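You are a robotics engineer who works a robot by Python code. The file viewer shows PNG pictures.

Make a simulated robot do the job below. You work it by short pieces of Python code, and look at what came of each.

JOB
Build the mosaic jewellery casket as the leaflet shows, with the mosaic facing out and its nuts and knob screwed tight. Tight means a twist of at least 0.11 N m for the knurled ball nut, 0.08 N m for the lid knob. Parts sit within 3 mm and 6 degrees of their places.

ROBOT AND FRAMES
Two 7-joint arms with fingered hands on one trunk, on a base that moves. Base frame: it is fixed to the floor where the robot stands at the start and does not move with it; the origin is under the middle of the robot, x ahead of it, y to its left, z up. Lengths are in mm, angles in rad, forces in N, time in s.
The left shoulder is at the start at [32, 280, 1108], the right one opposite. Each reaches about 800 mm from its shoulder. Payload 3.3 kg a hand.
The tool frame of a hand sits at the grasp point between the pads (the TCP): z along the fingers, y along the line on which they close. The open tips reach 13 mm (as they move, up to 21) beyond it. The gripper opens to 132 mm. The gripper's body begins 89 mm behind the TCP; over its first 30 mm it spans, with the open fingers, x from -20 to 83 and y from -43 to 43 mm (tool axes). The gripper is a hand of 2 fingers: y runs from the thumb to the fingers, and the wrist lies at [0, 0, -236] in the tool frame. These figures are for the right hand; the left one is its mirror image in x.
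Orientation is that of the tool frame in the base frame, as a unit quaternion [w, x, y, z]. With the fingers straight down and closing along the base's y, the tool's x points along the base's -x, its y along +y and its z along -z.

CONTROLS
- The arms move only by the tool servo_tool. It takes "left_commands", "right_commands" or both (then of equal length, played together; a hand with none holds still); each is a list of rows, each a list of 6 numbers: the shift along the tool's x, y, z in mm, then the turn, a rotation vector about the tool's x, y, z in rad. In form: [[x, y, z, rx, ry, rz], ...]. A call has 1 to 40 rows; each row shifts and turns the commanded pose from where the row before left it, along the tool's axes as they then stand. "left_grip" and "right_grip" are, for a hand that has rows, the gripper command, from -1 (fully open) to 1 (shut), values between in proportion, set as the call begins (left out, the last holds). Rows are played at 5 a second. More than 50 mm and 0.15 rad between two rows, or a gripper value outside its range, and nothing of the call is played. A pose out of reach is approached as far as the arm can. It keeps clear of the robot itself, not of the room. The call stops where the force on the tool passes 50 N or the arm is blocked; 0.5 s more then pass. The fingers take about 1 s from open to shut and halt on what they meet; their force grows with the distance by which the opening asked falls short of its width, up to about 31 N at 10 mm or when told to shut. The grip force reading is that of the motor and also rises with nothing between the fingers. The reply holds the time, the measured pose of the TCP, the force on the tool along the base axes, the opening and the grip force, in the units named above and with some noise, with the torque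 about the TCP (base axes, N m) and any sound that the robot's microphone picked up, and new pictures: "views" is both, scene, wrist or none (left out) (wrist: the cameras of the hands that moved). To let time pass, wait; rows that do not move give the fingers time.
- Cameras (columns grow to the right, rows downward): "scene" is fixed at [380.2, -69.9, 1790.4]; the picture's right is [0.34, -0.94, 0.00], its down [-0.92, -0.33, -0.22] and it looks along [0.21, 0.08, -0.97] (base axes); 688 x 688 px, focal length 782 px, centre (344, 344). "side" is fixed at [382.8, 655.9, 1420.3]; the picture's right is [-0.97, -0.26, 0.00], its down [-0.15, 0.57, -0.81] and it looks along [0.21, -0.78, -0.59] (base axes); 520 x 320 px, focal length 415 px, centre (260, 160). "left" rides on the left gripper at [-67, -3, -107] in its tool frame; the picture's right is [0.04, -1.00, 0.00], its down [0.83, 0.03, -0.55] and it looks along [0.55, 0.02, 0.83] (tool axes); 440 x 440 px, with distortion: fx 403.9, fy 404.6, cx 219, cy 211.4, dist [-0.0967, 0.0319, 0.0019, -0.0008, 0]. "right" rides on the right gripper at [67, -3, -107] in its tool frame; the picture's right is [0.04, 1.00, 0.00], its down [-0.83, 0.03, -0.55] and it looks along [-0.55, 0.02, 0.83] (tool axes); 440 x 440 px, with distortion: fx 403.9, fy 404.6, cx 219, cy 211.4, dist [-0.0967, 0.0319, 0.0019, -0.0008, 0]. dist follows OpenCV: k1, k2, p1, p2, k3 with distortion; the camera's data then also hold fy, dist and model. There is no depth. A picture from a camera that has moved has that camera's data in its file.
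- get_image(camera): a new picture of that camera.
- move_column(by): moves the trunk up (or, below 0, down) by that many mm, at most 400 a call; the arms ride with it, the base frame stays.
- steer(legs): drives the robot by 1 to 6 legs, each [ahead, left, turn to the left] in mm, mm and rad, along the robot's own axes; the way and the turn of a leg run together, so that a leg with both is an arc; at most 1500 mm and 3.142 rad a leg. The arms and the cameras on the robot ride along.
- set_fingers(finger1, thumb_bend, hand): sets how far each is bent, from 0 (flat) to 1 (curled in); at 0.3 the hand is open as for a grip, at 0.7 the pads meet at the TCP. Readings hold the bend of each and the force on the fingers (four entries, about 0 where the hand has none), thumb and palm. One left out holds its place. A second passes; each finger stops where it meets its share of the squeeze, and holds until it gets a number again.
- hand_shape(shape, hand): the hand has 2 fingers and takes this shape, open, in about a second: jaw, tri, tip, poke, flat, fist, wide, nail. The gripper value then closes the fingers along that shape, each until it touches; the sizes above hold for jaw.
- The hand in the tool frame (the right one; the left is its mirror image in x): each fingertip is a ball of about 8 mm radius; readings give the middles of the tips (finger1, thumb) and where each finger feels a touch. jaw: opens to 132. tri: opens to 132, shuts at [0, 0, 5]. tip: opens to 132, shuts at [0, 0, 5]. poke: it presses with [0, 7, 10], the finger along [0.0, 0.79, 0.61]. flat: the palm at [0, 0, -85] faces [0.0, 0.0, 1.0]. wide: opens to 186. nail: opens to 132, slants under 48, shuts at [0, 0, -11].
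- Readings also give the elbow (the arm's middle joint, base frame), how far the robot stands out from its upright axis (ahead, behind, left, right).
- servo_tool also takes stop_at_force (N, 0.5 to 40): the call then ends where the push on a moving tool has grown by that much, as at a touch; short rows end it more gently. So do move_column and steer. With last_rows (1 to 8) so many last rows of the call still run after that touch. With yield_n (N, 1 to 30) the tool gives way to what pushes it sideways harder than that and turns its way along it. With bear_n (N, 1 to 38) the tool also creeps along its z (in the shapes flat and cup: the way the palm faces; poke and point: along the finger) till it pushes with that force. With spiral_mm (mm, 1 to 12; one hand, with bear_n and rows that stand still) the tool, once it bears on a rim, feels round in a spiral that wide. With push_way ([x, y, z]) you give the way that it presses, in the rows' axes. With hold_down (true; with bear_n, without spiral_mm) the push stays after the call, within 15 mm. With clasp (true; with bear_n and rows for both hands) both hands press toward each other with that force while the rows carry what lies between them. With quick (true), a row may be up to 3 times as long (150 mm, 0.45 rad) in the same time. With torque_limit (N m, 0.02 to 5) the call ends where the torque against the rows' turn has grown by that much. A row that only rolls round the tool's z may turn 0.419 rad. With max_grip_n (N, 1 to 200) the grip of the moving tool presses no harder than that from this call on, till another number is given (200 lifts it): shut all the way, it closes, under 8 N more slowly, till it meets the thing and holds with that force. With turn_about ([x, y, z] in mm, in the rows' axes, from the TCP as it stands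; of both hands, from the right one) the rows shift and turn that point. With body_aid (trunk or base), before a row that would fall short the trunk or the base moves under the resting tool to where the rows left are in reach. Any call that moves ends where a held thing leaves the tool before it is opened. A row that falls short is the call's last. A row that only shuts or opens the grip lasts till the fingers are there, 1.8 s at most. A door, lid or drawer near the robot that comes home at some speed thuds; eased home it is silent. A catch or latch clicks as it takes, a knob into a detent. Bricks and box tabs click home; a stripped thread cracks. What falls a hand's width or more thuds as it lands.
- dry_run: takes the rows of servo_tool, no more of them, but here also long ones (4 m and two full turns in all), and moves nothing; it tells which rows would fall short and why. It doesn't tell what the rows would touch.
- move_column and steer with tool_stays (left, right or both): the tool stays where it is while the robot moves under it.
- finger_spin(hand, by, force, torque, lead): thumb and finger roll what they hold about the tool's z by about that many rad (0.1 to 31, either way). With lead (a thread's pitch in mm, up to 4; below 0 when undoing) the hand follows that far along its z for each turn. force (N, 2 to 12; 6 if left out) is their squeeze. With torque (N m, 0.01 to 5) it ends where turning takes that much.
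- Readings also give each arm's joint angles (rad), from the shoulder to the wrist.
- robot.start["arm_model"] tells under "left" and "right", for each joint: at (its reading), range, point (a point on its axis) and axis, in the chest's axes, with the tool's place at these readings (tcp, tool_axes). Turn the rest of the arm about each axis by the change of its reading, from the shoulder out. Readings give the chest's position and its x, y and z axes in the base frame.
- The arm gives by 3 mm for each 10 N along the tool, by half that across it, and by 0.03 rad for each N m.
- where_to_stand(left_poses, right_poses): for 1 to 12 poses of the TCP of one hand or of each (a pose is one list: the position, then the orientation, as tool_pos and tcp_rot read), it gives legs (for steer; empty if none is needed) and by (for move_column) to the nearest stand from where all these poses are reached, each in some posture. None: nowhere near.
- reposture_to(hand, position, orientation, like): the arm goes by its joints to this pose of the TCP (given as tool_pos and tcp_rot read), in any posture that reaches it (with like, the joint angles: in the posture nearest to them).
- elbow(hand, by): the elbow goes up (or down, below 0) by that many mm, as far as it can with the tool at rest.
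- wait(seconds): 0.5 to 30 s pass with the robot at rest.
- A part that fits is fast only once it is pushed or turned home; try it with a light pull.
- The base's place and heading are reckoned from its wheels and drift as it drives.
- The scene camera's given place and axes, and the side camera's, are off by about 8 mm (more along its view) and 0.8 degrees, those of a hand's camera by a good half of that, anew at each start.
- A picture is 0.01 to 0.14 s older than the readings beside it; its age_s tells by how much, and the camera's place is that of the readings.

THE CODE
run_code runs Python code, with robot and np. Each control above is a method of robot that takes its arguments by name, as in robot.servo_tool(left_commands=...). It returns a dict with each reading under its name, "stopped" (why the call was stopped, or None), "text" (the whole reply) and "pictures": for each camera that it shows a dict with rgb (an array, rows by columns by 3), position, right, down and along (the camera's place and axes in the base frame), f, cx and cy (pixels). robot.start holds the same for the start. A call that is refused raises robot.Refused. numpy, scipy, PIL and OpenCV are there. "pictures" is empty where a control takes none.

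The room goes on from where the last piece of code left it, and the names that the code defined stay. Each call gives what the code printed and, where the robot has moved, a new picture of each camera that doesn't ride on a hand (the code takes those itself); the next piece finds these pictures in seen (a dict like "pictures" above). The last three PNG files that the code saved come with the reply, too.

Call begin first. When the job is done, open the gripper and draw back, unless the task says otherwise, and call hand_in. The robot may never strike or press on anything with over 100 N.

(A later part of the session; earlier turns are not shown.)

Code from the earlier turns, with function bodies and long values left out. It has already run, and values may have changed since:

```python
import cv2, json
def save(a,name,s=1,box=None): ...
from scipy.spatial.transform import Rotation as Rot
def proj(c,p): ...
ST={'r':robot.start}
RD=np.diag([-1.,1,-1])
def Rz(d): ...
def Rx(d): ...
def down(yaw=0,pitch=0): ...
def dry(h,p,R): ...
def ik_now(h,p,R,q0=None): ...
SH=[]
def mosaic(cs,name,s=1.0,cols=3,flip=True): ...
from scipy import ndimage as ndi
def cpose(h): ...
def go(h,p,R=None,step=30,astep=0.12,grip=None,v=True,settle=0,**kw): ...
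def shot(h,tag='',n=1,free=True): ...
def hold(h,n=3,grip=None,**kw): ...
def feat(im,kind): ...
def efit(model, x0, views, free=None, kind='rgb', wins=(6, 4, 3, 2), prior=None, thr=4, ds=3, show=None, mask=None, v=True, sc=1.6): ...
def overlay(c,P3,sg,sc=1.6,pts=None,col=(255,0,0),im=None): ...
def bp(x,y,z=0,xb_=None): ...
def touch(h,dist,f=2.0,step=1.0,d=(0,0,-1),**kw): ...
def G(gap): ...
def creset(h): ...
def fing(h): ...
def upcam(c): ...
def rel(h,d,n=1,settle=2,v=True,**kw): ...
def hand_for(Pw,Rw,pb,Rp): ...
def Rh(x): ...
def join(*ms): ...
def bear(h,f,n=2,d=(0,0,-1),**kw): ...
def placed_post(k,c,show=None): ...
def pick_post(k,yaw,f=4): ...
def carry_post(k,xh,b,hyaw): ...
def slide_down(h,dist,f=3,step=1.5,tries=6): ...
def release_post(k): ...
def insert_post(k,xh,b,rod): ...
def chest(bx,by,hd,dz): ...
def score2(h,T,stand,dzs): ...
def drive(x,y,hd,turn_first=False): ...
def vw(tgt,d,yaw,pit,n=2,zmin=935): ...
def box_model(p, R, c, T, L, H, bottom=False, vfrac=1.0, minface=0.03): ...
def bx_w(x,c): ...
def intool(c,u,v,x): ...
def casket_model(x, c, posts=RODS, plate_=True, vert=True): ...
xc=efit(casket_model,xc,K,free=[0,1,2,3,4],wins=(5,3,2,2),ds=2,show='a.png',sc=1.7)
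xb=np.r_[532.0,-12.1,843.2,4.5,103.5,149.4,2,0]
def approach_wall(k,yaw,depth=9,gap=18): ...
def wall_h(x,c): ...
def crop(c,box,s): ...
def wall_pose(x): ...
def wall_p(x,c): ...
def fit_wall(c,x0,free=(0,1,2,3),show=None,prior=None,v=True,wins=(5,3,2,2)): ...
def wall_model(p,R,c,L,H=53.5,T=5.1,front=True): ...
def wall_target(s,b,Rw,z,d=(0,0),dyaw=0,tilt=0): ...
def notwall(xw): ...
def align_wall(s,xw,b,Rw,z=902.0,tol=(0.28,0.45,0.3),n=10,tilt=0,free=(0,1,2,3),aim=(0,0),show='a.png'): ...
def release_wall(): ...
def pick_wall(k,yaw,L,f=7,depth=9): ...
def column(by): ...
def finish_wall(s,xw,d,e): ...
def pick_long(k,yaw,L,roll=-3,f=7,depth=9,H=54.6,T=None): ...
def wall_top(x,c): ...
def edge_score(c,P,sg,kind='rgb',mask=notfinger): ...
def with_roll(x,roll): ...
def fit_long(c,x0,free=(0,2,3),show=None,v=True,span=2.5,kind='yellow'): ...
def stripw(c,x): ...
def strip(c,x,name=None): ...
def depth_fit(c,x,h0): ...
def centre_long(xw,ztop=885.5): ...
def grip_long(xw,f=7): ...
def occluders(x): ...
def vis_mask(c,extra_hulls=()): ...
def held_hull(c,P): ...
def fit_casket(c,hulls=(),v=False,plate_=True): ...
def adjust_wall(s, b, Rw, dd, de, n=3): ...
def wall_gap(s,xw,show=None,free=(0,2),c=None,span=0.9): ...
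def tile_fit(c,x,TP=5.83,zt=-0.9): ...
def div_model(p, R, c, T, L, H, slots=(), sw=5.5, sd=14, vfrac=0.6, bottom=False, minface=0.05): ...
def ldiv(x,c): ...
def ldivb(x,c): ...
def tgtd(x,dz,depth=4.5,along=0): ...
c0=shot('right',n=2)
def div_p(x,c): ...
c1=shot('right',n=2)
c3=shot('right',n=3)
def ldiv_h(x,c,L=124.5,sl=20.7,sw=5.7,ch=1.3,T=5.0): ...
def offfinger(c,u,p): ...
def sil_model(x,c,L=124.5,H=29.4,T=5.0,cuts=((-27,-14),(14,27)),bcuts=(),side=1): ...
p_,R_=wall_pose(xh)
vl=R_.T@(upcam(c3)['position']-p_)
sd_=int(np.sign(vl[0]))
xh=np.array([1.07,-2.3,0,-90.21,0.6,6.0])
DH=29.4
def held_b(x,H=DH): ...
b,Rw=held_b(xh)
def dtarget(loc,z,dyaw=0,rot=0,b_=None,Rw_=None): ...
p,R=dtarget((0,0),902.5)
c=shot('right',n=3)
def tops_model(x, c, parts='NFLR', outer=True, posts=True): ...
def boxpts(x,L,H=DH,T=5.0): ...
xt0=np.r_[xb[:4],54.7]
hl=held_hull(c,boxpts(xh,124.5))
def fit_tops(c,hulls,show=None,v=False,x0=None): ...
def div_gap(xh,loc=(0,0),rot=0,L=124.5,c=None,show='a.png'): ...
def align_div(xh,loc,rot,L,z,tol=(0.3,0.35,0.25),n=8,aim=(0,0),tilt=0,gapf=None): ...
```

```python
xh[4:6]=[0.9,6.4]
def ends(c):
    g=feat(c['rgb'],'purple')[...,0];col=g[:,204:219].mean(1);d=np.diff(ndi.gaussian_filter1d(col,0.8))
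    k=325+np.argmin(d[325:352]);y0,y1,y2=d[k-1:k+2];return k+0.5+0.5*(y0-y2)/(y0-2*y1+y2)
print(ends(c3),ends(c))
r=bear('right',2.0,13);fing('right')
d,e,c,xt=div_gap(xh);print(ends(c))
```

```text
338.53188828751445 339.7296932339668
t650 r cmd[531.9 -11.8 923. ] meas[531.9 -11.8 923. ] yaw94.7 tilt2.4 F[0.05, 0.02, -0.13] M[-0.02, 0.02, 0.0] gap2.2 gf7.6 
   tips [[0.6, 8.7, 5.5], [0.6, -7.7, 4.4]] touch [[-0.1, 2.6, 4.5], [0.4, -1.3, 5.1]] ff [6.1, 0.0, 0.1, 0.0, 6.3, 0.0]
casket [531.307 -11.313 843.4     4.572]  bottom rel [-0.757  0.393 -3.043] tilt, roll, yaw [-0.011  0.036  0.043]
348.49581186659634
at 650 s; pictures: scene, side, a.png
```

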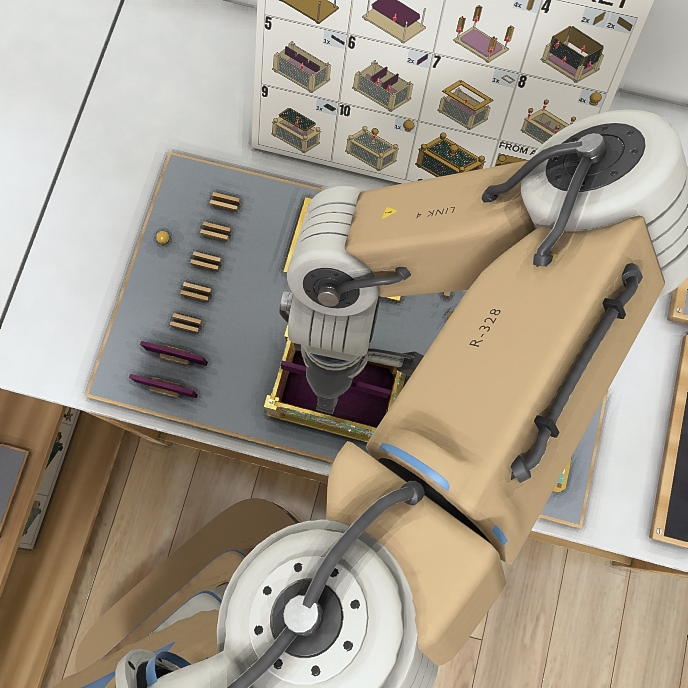

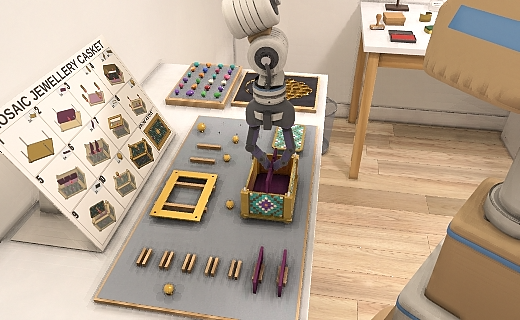

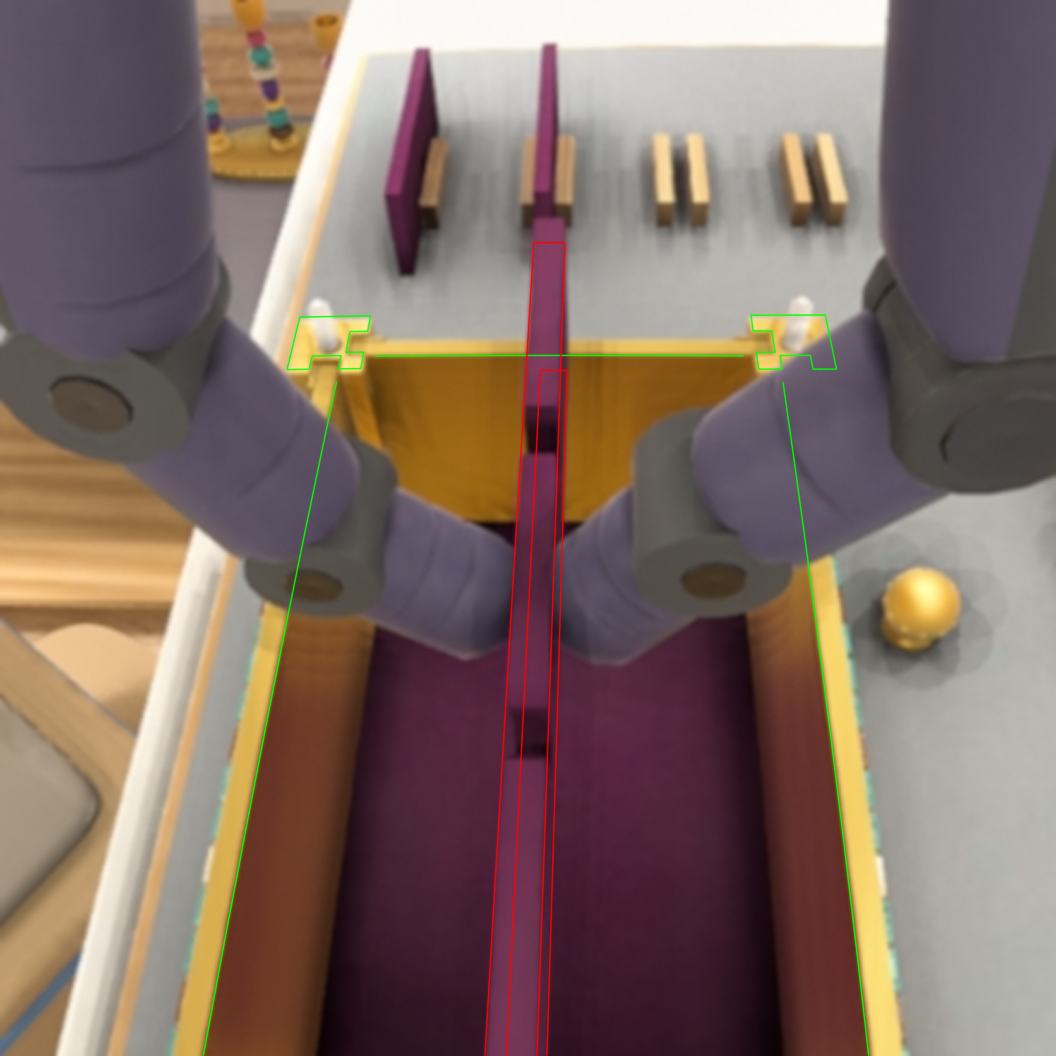

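```python
def prof(c,x,lo,hi,sign,kind='rgb'):
    # row of the strongest edge along the divider's middle line
    u=upcam(c);p,R=wall_pose(x);pts=p+np.outer(np.linspace(-62,75,400),R[:,1]);uv=proj(u,pts);o=np.argsort(uv[:,1]);uv=uv[o]
    rows=np.arange(lo,hi,0.25);cols=np.interp(rows,uv[:,1],uv[:,0])
    g=c['rgb'].astype(np.float32)[...,0] if kind=='r' else feat(c['rgb'],'purple')[...,0] if kind=='purple' else c['rgb'].astype(np.float32).mean(2)
    v=np.mean([ndi.map_coordinates(g,[rows,cols+e],order=1) for e in np.arange(-3,3.1,1)],0)
    d=sign*np.gradient(ndi.gaussian_filter1d(v,3));return rows[np.argmax(d)]
cb=SH[c['i']-1]
for cc in(c0,c1,c3,cb,c):
    print([prof(cc,xh,115,135,-1,'r'),prof(cc,xh,240,258,-1,'r'),prof(cc,xh,262,276,1,'r'),prof(cc,xh,330,356,1,'rgb')])
def pred(x,L=124.5,sl=20.7,sw=5.7,cw=1.0):
    p,R=wall_pose(x);u=upcam(c)
    return proj(u,np.array([p+R[:,1]*y_ for y_ in(-sl-sw/2-cw,sl-sw/2-cw,sl+sw/2+cw,L/2)]))[:,1]
print(pred(xh))
for pit in(-2,-3,-4):
    x=xh.copy();x[2]=pit;print(pit,pred(x),held_b(x)[0])
save(np.hstack([cv2.resize(cc['rgb'][85:370,180:270],None,fx=4,fy=4,interpolation=cv2.INTER_CUBIC) for cc in(c0,c3,cb,c)]).astype(np.float32).__pow__(0.7).__mul__(255**0.3).astype(np.uint8),'b.png')
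```

```text
[np.float64(125.25), np.float64(247.25), np.float64(266.0), np.float64(337.5)]
[np.float64(126.5), np.float64(249.0), np.float64(267.5), np.float64(339.0)]
[np.float64(126.5), np.float64(249.25), np.float64(267.5), np.float64(339.25)]
[np.float64(126.75), np.float64(249.0), np.float64(267.5), np.float64(347.75)]
[np.float64(123.5), np.float64(250.75), np.float64(270.25), np.float64(354.5)]
[125.429 246.886 264.957 338.411]
-2 [123.552 247.516 266.179 342.586] [  1.701   0.147 -27.936]
-3 [122.656 247.808 266.763 344.655] [  2.102   0.147 -27.903]
-4 [121.789 248.083 267.329 346.711] [  2.501   0.147 -27.863]
at 650 s; pictures: b.png
```

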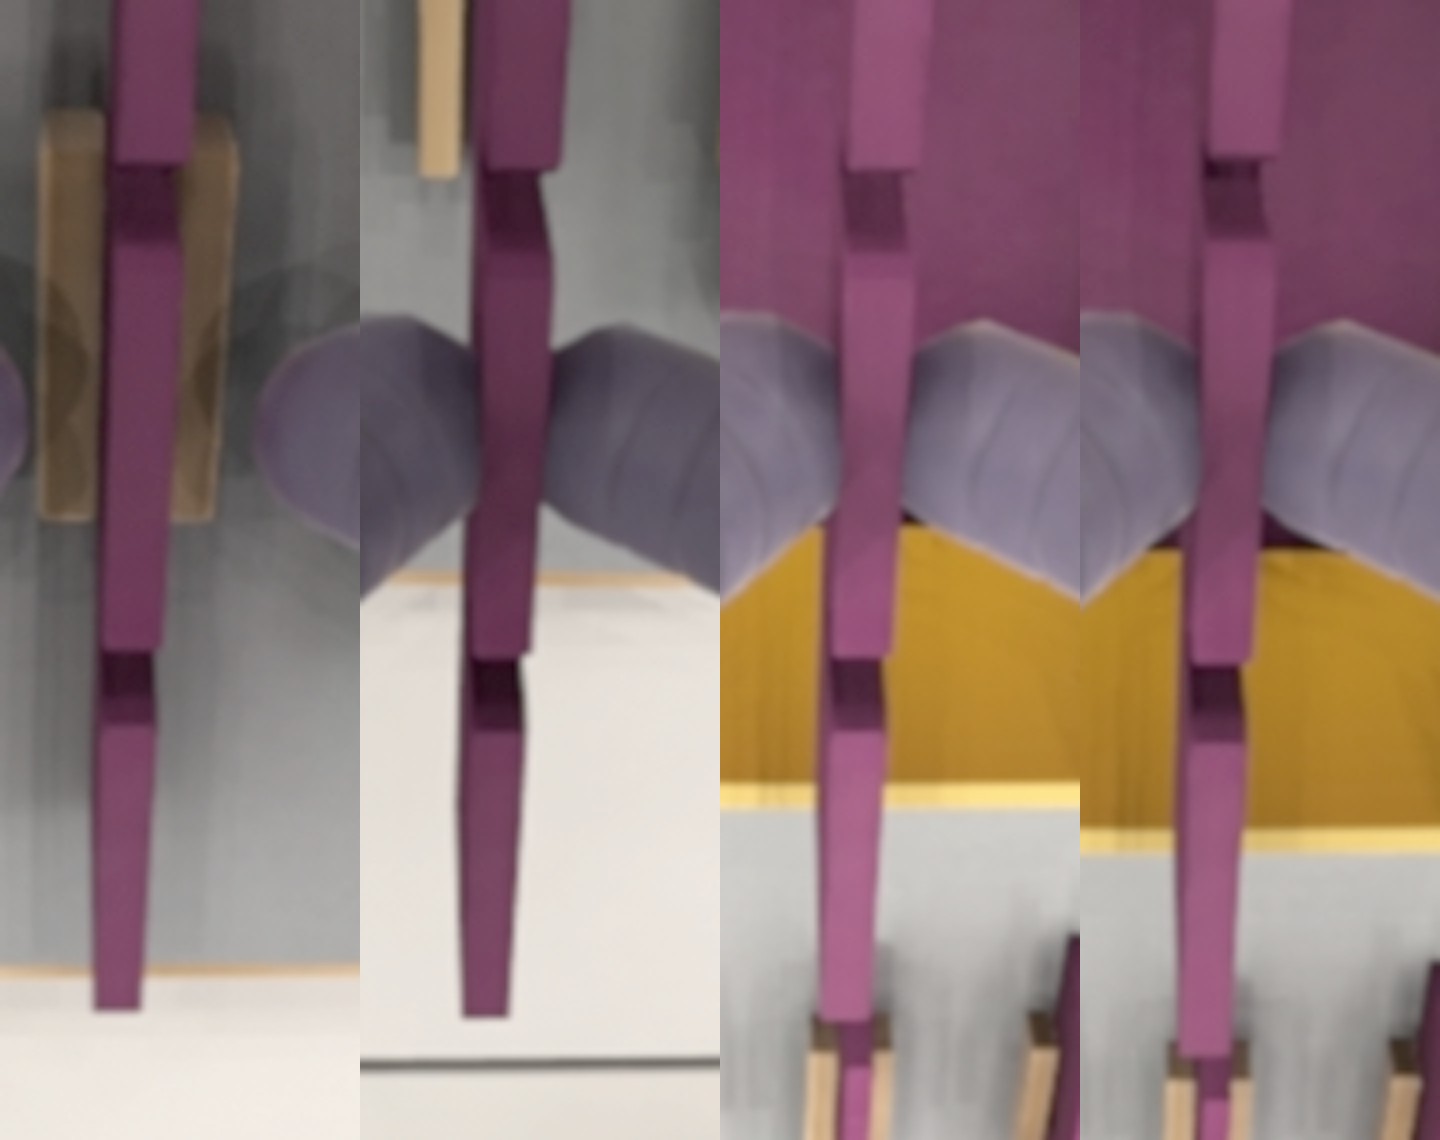

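```python
xh[2]=-4.0;xh[5]=6.6;DH=30.0
def held_b(x,H=None):
    p,R=wall_pose(x);return p+R@[0,0,-DH],R
def boxpts(x,L,H=None,T=5.0):
    p,R=wall_pose(x);return np.array([(i*T/2,j*L/2,k) for i in(1,-1) for j in(1,-1) for k in(0,-DH)])@R.T+p
rel('right',[0,0,10],4,v=False)
b,Rw=held_b(xh)
p,R=dtarget((0,-0.8),902);r=go('right',p,R,step=3,astep=0.02,settle=2,stop_at_force=3)
d,e=align_div(xh,(0,0),0,124.5,901.5,aim=(0,-0.8),tol=(0.45,0.3,0.25))
cc=SH[-1];print([prof(cc,xh,115,135,-1,'r'),prof(cc,xh,240,258,-1,'r'),prof(cc,xh,262,276,1,'r')])
r=bear('right',2.0,13);fing('right')
d,e,c,xt=div_gap(xh)
cc=SH[-1];print([prof(cc,xh,115,135,-1,'r'),prof(cc,xh,240,258,-1,'r'),prof(cc,xh,262,276,1,'r')])
```

```text
t652 r cmd[533.1 -13.8 930.4] meas[532.4 -13.9 930.5] yaw94.8 tilt4.2 F[0.21, -0.08, 0.06] M[0.02, 0.01, 0.02] gap2.2 gf7.2 
casket [531.026 -11.781 843.4     4.62 ]  bottom rel [ 0.333 -1.547  3.986] tilt, roll, yaw [ 0.197 -0.385 -0.252]
casket [531.386 -11.462 843.4     4.717]  bottom rel [ 0.219 -2.37   3.01 ] tilt, roll, yaw [ 0.012  0.209 -0.449]
casket [530.971 -12.125 843.4     4.524]  bottom rel [ 0.907 -1.019  3.265] tilt, roll, yaw [-0.058  0.18  -0.252]
casket [531.397 -12.789 843.4     4.536]  bottom rel [ 0.303 -0.076  3.497] tilt, roll, yaw [ 0.164 -0.191  0.309]
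casket [531.337 -12.757 843.4     4.53 ]  bottom rel [ 0.465 -0.189  3.491] tilt, roll, yaw [ 0.158 -0.195  0.273]
casket [530.926 -12.652 843.4     4.503]  bottom rel [ 0.177 -1.032  3.509] tilt, roll, yaw [ 0.119 -0.256  0.219]
[np.float64(126.5), np.float64(249.0), np.float64(267.5)]
t659 r cmd[531.8 -13.4 923.1] meas[531.8 -13.4 923.1] yaw94.8 tilt4.6 F[0.1, -0.08, -0.03] M[0.02, 0.01, -0.01] gap2.2 gf6.8 
   tips [[0.6, 8.7, 5.5], [0.6, -7.7, 4.4]] touch [[0.5, 3.0, 2.9], [-0.2, -1.9, 4.7]] ff [6.2, 0.0, 0.0, 0.1, 6.2, 0.0]
casket [530.783 -11.656 843.4     4.57 ]  bottom rel [-0.374 -1.178 -3.308] tilt, roll, yaw [ 0.146 -0.099 -0.237]
[np.float64(126.5), np.float64(249.0), np.float64(267.5)]
at 659 s; pictures: scene, side, a.png
```

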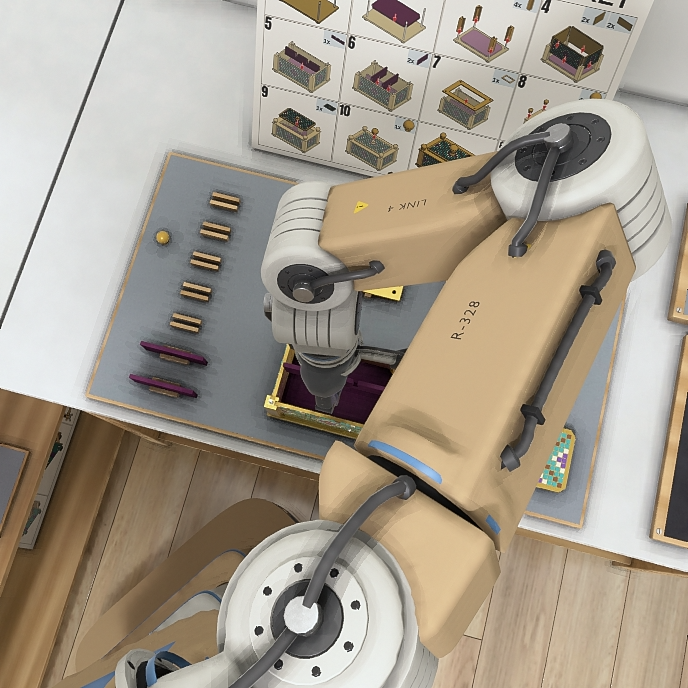

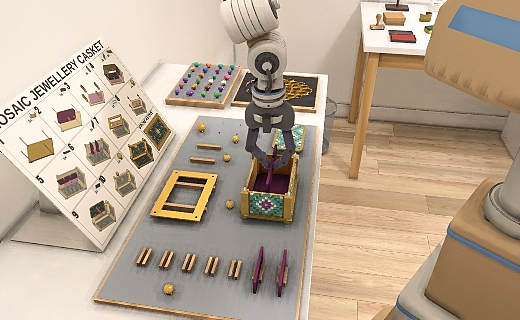

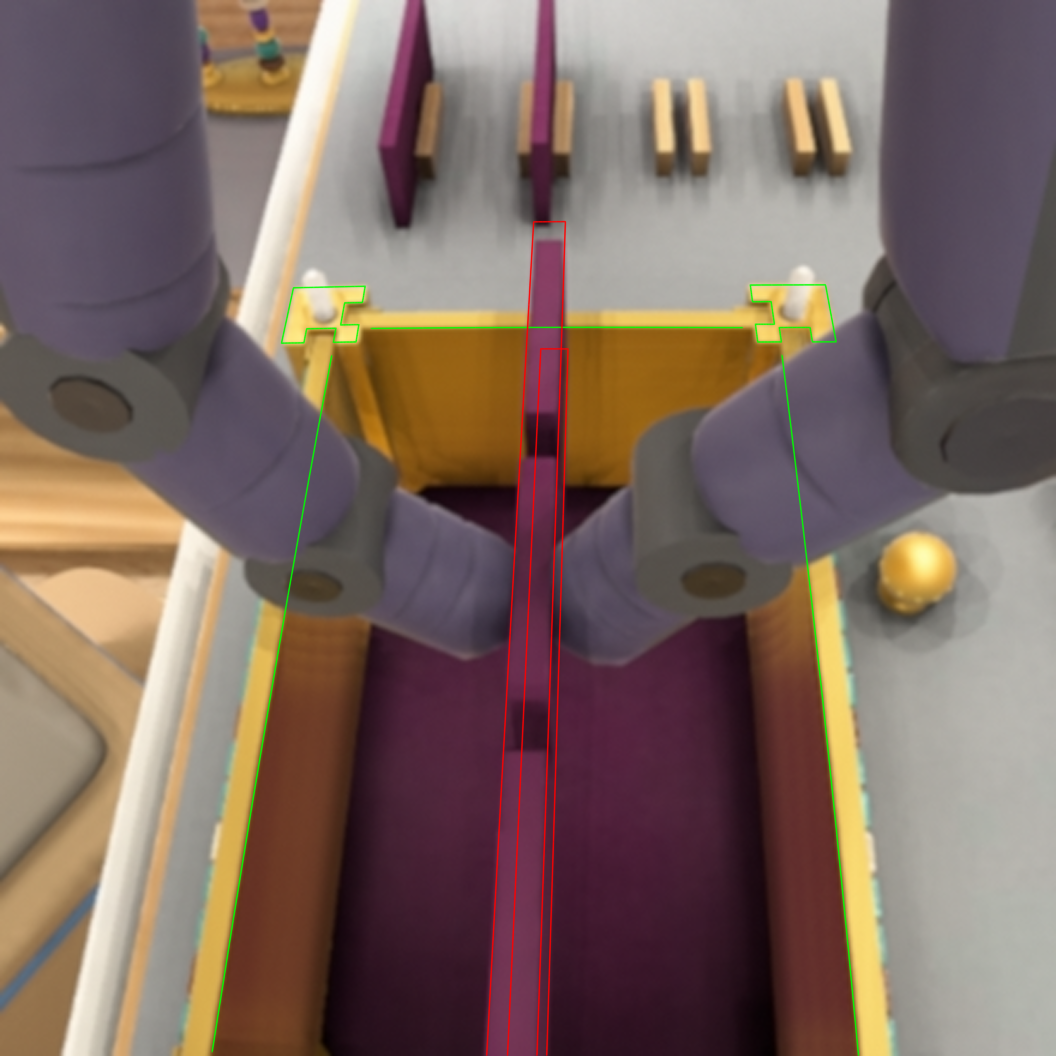

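```python
xh[2]=0.0;xh[5]=6.4
rel('right',[0,0,12],4,v=False)
b,Rw=held_b(xh)
p,R=dtarget((0,-0.8),902);r=go('right',p,R,step=3,astep=0.02,settle=2,stop_at_force=3)
d,e=align_div(xh,(0,0),0,124.5,901.0,aim=(0,-0.9),tol=(0.5,0.3,0.3))
def rows3(cc): return [float(v) for v in(prof(cc,xh,115,135,-1,'r'),prof(cc,xh,240,258,-1,'r'),prof(cc,xh,262,276,1,'r'))]
print(rows3(SH[-1]))
r=bear('right',2.0,13);fing('right')
d,e,c,xt=div_gap(xh);print(rows3(c))
```

```text
t662 r cmd[533.9 -14.5 930.2] meas[534.7 -15.1 929.5] yaw94.7 tilt2.6 F[-0.04, 0.05, 0.12] M[0.01, 0.01, 0.02] gap2.2 gf6.8 
casket [531.265 -12.937 843.4     4.468]  bottom rel [ 1.669 -1.563  2.99 ] tilt, roll, yaw [-0.339  0.261  0.079]
casket [531.359 -12.742 843.4     4.523]  bottom rel [ 0.651 -1.29   2.035] tilt, roll, yaw [-0.234 -0.141  0.044]
casket [531.452 -12.757 843.4     4.499]  bottom rel [ 0.111 -1.374  2.375] tilt, roll, yaw [-0.213 -0.139  0.072]
casket [531.723 -13.169 843.4     4.547]  bottom rel [-0.642  0.397  2.024] tilt, roll, yaw [-0.27  -0.244 -0.011]
casket [531.746 -13.25  843.4     4.555]  bottom rel [-0.649  0.286  1.983] tilt, roll, yaw [-0.285 -0.234 -0.007]
casket [531.82  -12.377 843.4     4.479]  bottom rel [-1.051 -1.195  3.   ] tilt, roll, yaw [0.253 0.002 0.076]
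casket [531.825 -12.684 843.4     4.446]  bottom rel [0.556 0.146 2.699] tilt, roll, yaw [0.298 0.039 0.042]
casket [531.402 -12.691 843.4     4.425]  bottom rel [ 0.229 -1.621  2.588] tilt, roll, yaw [0.308 0.059 0.029]
[126.5, 249.0, 267.5]
t671 r cmd[534.2 -15.5 923. ] meas[534.2 -15.5 923. ] yaw94.9 tilt2.4 F[0.21, -0.03, -0.07] M[-0.02, 0.01, 0.02] gap2.2 gf7.2 
   tips [[0.6, 8.7, 5.5], [0.6, -7.7, 4.4]] touch [[0.0, 3.0, 4.2], [0.3, -1.1, 4.3]] ff [6.2, 0.0, 0.0, 0.0, 6.3, 0.0]
casket [531.612 -12.92  843.4     4.589]  bottom rel [ 1.097 -2.016 -3.725] tilt, roll, yaw [-0.302  0.018  0.014]
[130.25, 247.75, 265.0]
at 671 s; pictures: scene, side, a.png
```

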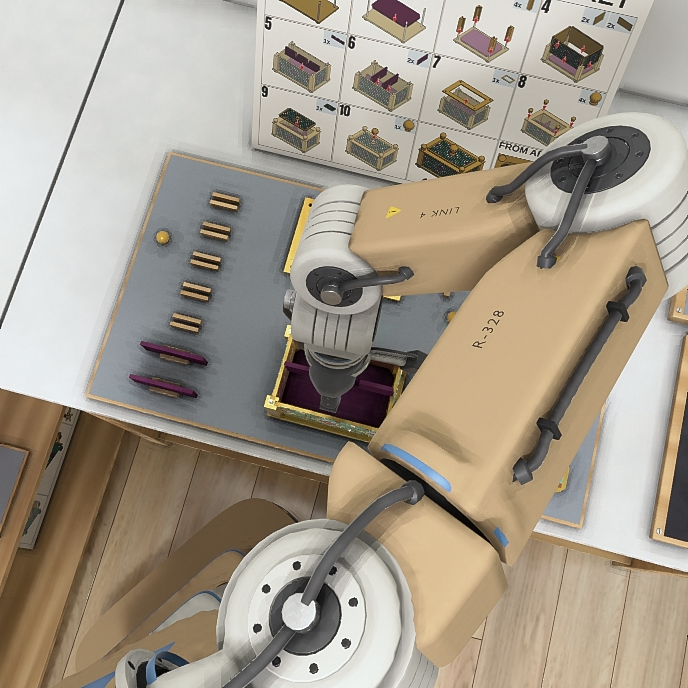

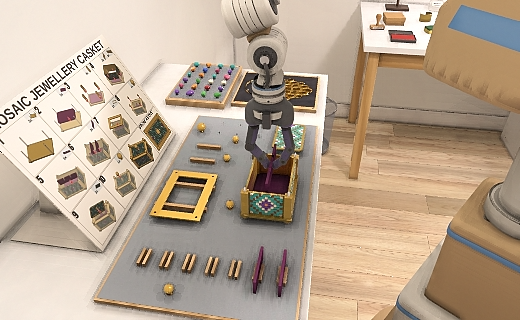

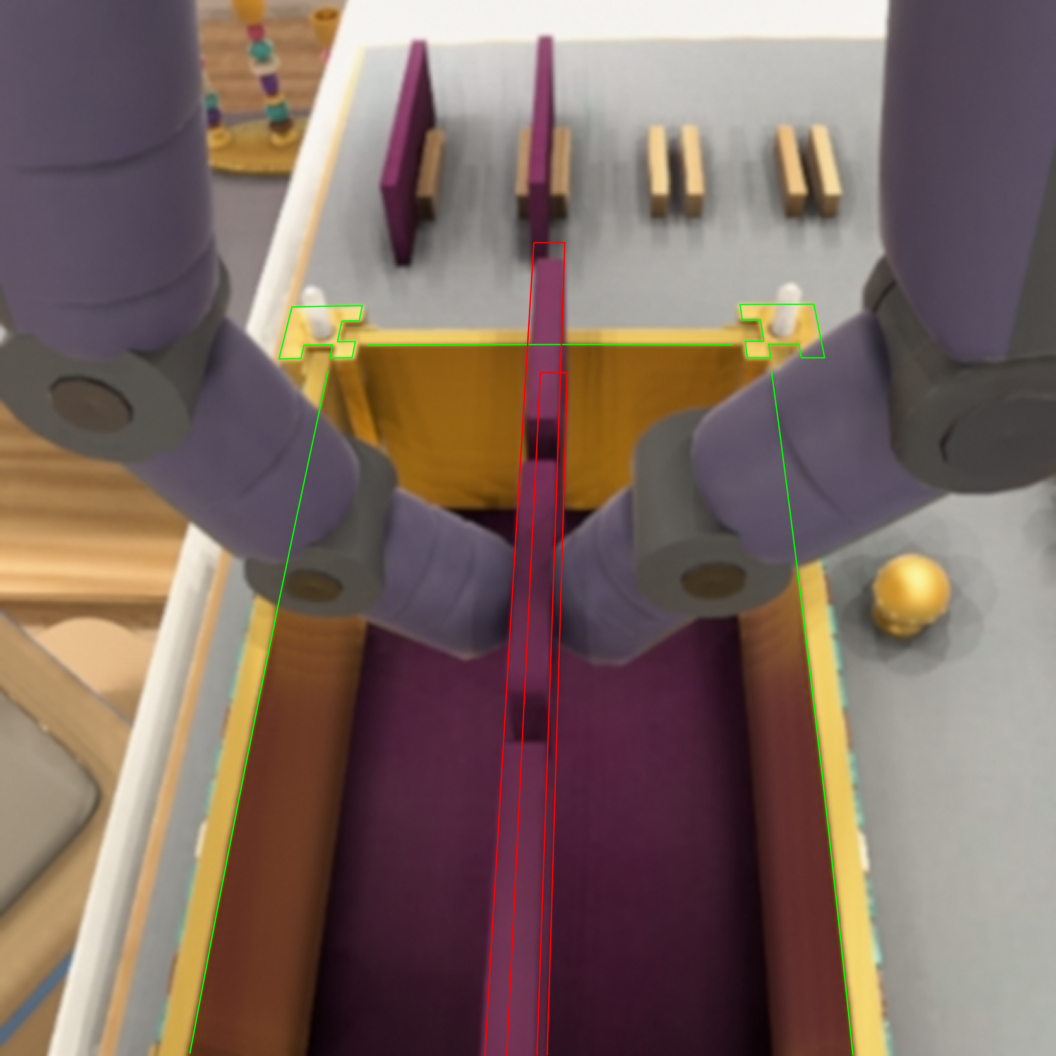

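```python
Rc=Rz(4.5)
r=rel('right',Rc@[-0.8,2.3,1.0],3,stop_at_force=3)
d,e,c,xt=div_gap(xh);print(rows3(c))
```

```text
t672 r cmd[533.9 -13.  922.9] meas[534.5 -12.8 922. ] yaw94.9 tilt2.4 F[0.15, 0.28, -0.29] M[-0.01, 0.0, 0.02] gap2.2 gf7.3 
casket [531.789 -12.952 843.4     4.648]  bottom rel [ 1.297  0.694 -4.432] tilt, roll, yaw [-0.234 -0.007 -0.159]
[127.0, 248.75, 267.0]
at 672 s; pictures: scene, side, a.png
```

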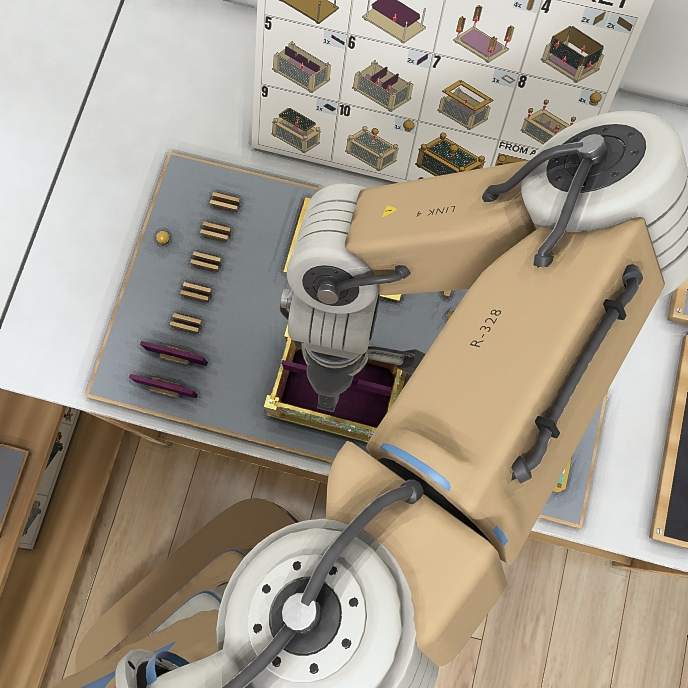

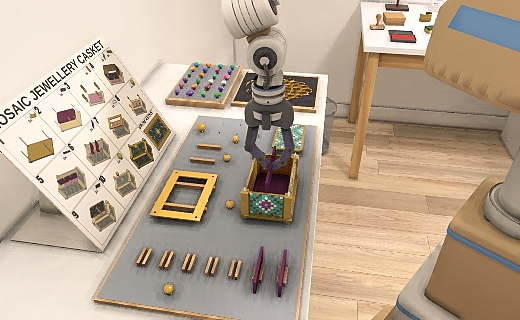

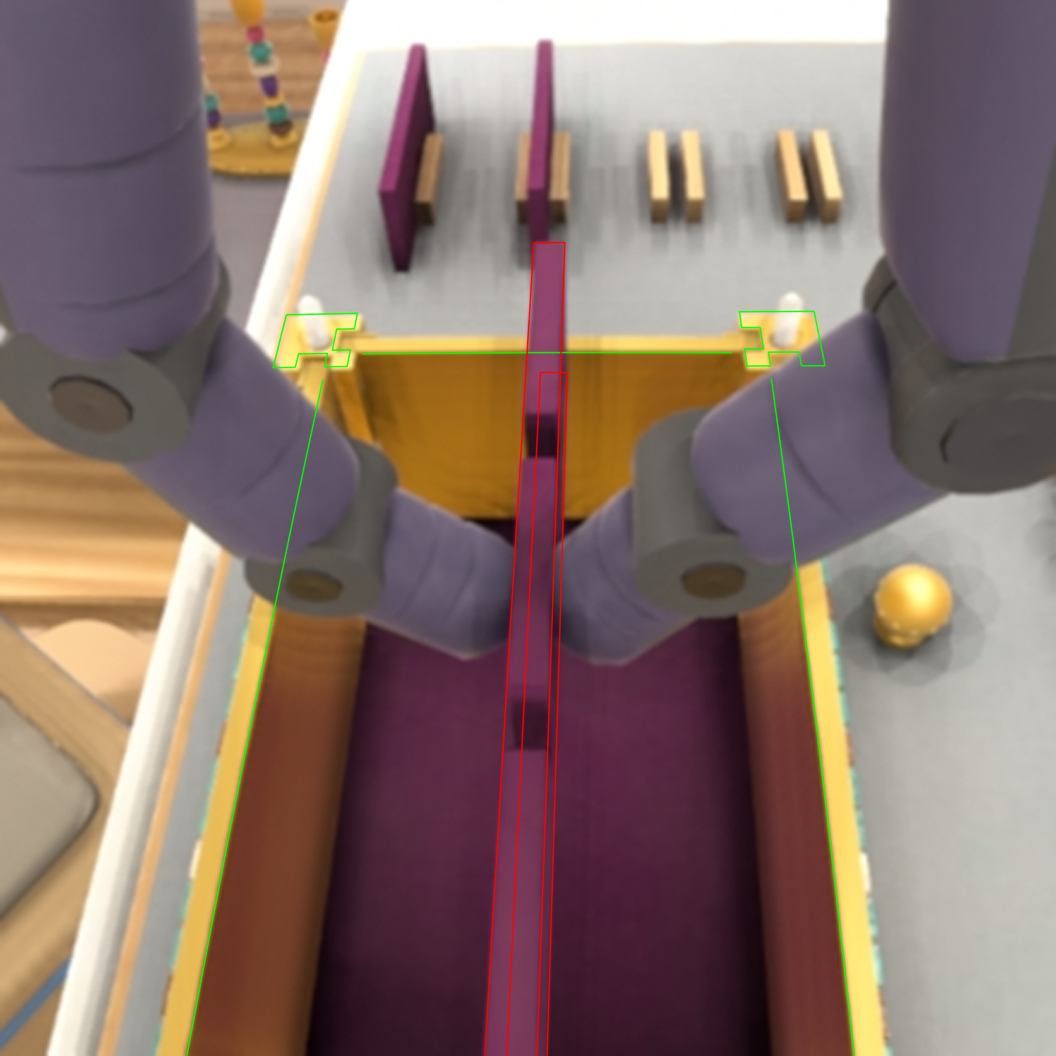

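```python
creset('right') if False else None
r=rel('right',Rc@[-1.1,-1.1,-3],3,stop_at_force=3,v=False)
r=touch('right',20,2.5,2)
d,e,c,xt=div_gap(xh);print(rows3(c))
r=rel('right',Rc@[-d[0]*0.7,(-0.5-d[1])*0.7,-3],3,stop_at_force=3,v=False)
r=touch('right',12,2.5,1.5);fing('right')
d,e,c,xt=div_gap(xh);print(rows3(c))
```

```text
t676 r cmd[532.2 -14.5 899.9] meas[531.5 -15.5 900. ] yaw94.9 tilt2.4 F[0.0, 0.2, -0.7] M[-0.01, -0.03, -0.03] gap2.2 gf7.0 
casket [531.289 -13.435 843.4     4.562]  bottom rel [ -1.025  -0.989 -26.694] tilt, roll, yaw [-0.203  0.005 -0.032]
[126.75, 249.0, 267.25]
t679 r cmd[533.  -14.  884.9] meas[532.9 -14.1 884.6] yaw94.9 tilt2.4 F[0.5, 0.6, -1.2] M[0.02, 0.02, 0.01] gap2.2 gf6.5 
   tips [[0.6, 8.7, 5.5], [0.6, -7.7, 4.4]] touch [[0.0, 2.5, 5.0], [0.0, -2.1, 4.6]] ff [6.3, 0.0, 0.0, 0.0, 6.2, 0.0]
casket [531.645 -12.674 843.4     4.702]  bottom rel [ -0.167  -0.765 -41.988] tilt, roll, yaw [-0.375  0.087 -0.084]
[126.75, 249.0, 267.25]
at 679 s; pictures: scene, side, a.png
```

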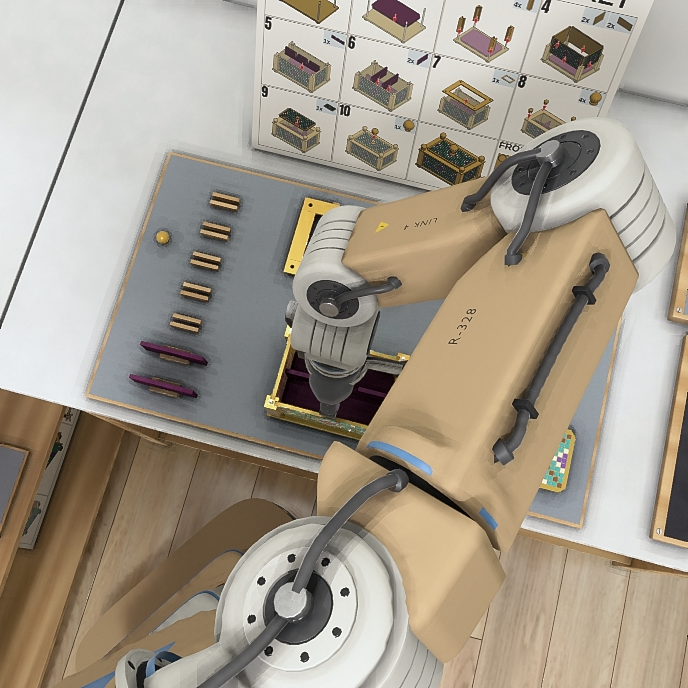

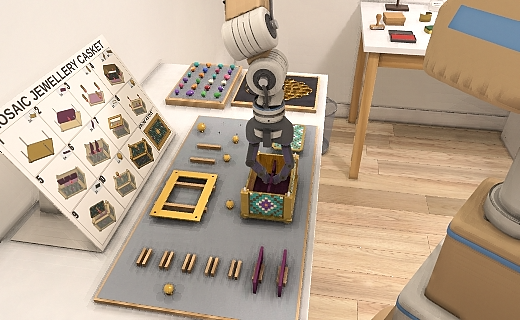

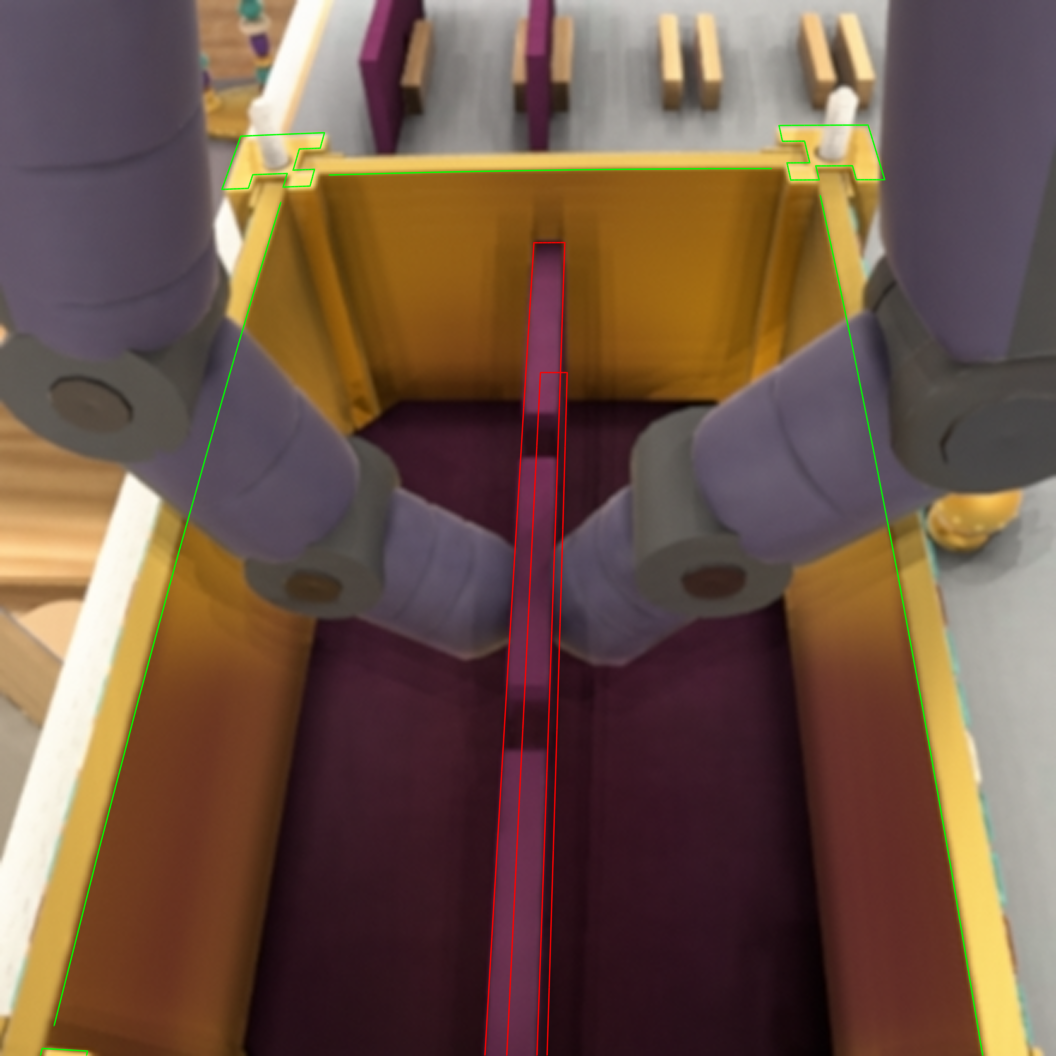

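```python
r=rel('right',[0,0,-2],2,stop_at_force=3,v=False)
d,e,c,xt=div_gap(xh,show=None)
for i in range(4):
    if abs(d[0])<0.35 and abs(d[1]+0.5)<0.7 and abs(e[2])<0.25:break
    r=rel('right',Rc@[-d[0]*0.6,(-0.5-d[1])*0.6,0.5*(-1)**i],1,stop_at_force=3,v=False);d,e,c,xt=div_gap(xh,show=None)
r=bear('right',2.0,14);fing('right')
d,e,c,xt=div_gap(xh);print(rows3(c))
r=hold('right',4)
```

```text
casket [530.776 -11.424 843.4     4.74 ]  bottom rel [  0.228  -0.88  -44.093] tilt, roll, yaw [-0.244  0.067 -0.166]
t683 r cmd[533.1 -12.7 876.4] meas[533.1 -12.7 876.4] yaw94.9 tilt2.4 F[0.06, -0.07, -0.06] M[0.0, -0.03, -0.01] gap3.4 gf7.6 
   tips [[0.6, 8.7, 5.5], [0.6, -7.7, 4.4]] touch [[0.1, 3.8, 3.9], [0.1, -1.5, 3.5]] ff [6.3, 0.1, 0.0, 0.0, 6.5, 0.0]
casket [531.67  -11.238 843.4     4.591]  bottom rel [  0.106  -0.724 -50.287] tilt, roll, yaw [-0.082  0.062 -0.056]
[127.25, 250.0, 268.5]
t684 r cmd[533.1 -12.7 876.4] meas[533.1 -12.7 876.4] yaw94.9 tilt2.4 F[-0.11, 0.07, 2.29] M[-0.01, -0.01, -0.02] gap3.5 gf7.0
at 684 s; pictures: scene, side, a.png
```

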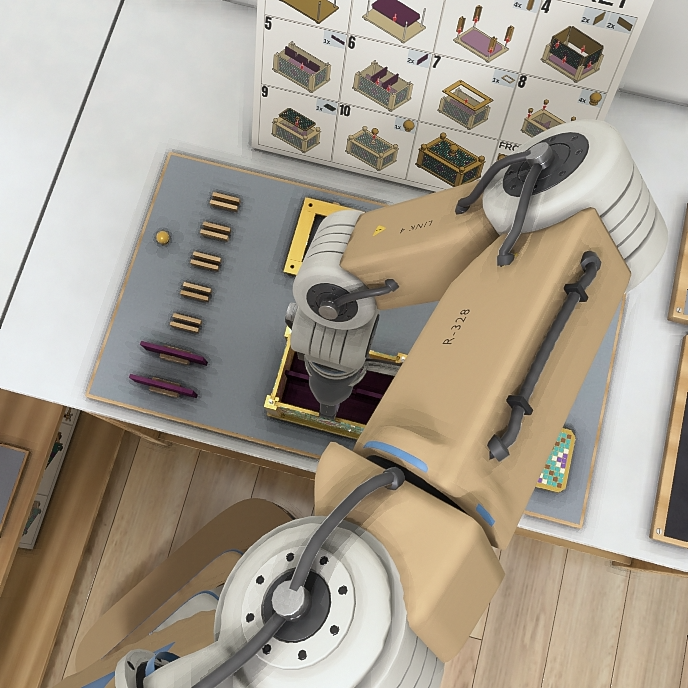

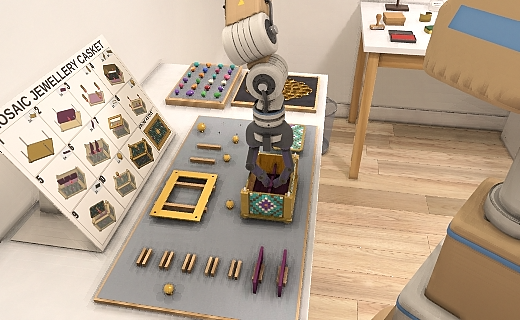

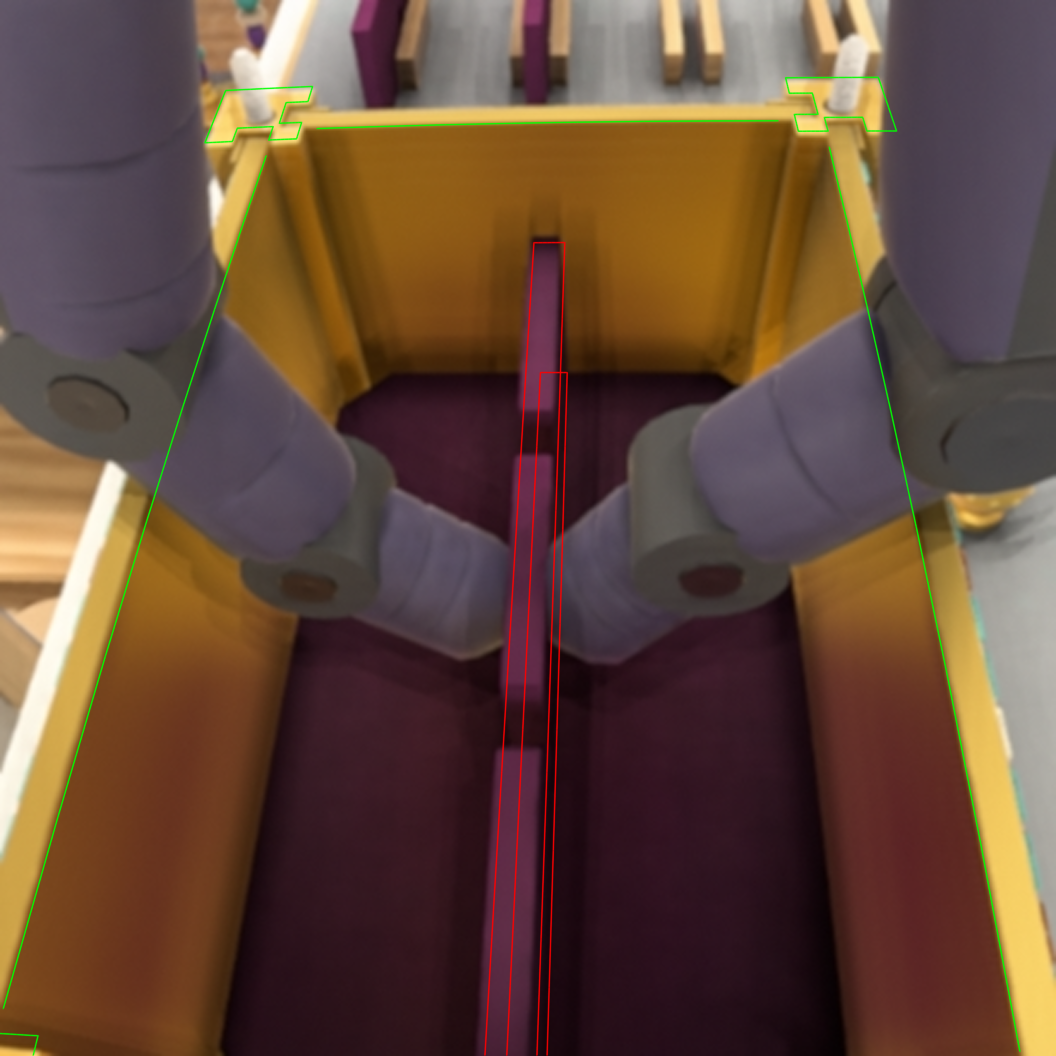

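```python
r=hold('right',5,grip=G(9));fing('right')
c=shot('right',n=2)
r=rel('right',[0,0,16],5,stop_at_force=3)
r=rel('right',[0,0,50],4)
c2=shot('right',n=3)
mosaic([c,c2],'a.png',2.2,2)
```

```text
t686 r cmd[533.1 -12.7 876.4] meas[533.1 -12.7 876.4] yaw94.9 tilt2.2 F[-0.67, 0.02, 1.86] M[-0.03, -0.09, 0.0] gap8.8 gf0.1 
   tips [[0.4, 12.1, 4.5], [-0.3, -10.0, 2.7]] touch [[0.3, 42.0, -20.3], [-0.4, -41.2, -24.4]] ff [0.8, 0.0, 0.0, 0.0, 3.2, 0.0]
t688 r cmd[533.1 -12.2 891.5] meas[533.1 -11.8 890.7] yaw94.8 tilt2.4 F[-0.3, 0.29, -0.11] M[-0.01, 0.02, -0.02] gap9.5 gf0.1 
t689 r cmd[533.5 -12.1 941.2] meas[534.2 -11.8 940.7] yaw94.8 tilt2.4 F[-0.3, -0.2, 0.02] M[-0.03, 0.0, 0.01] gap9.5 gf0.0
at 689 s; pictures: scene, side, a.png
```

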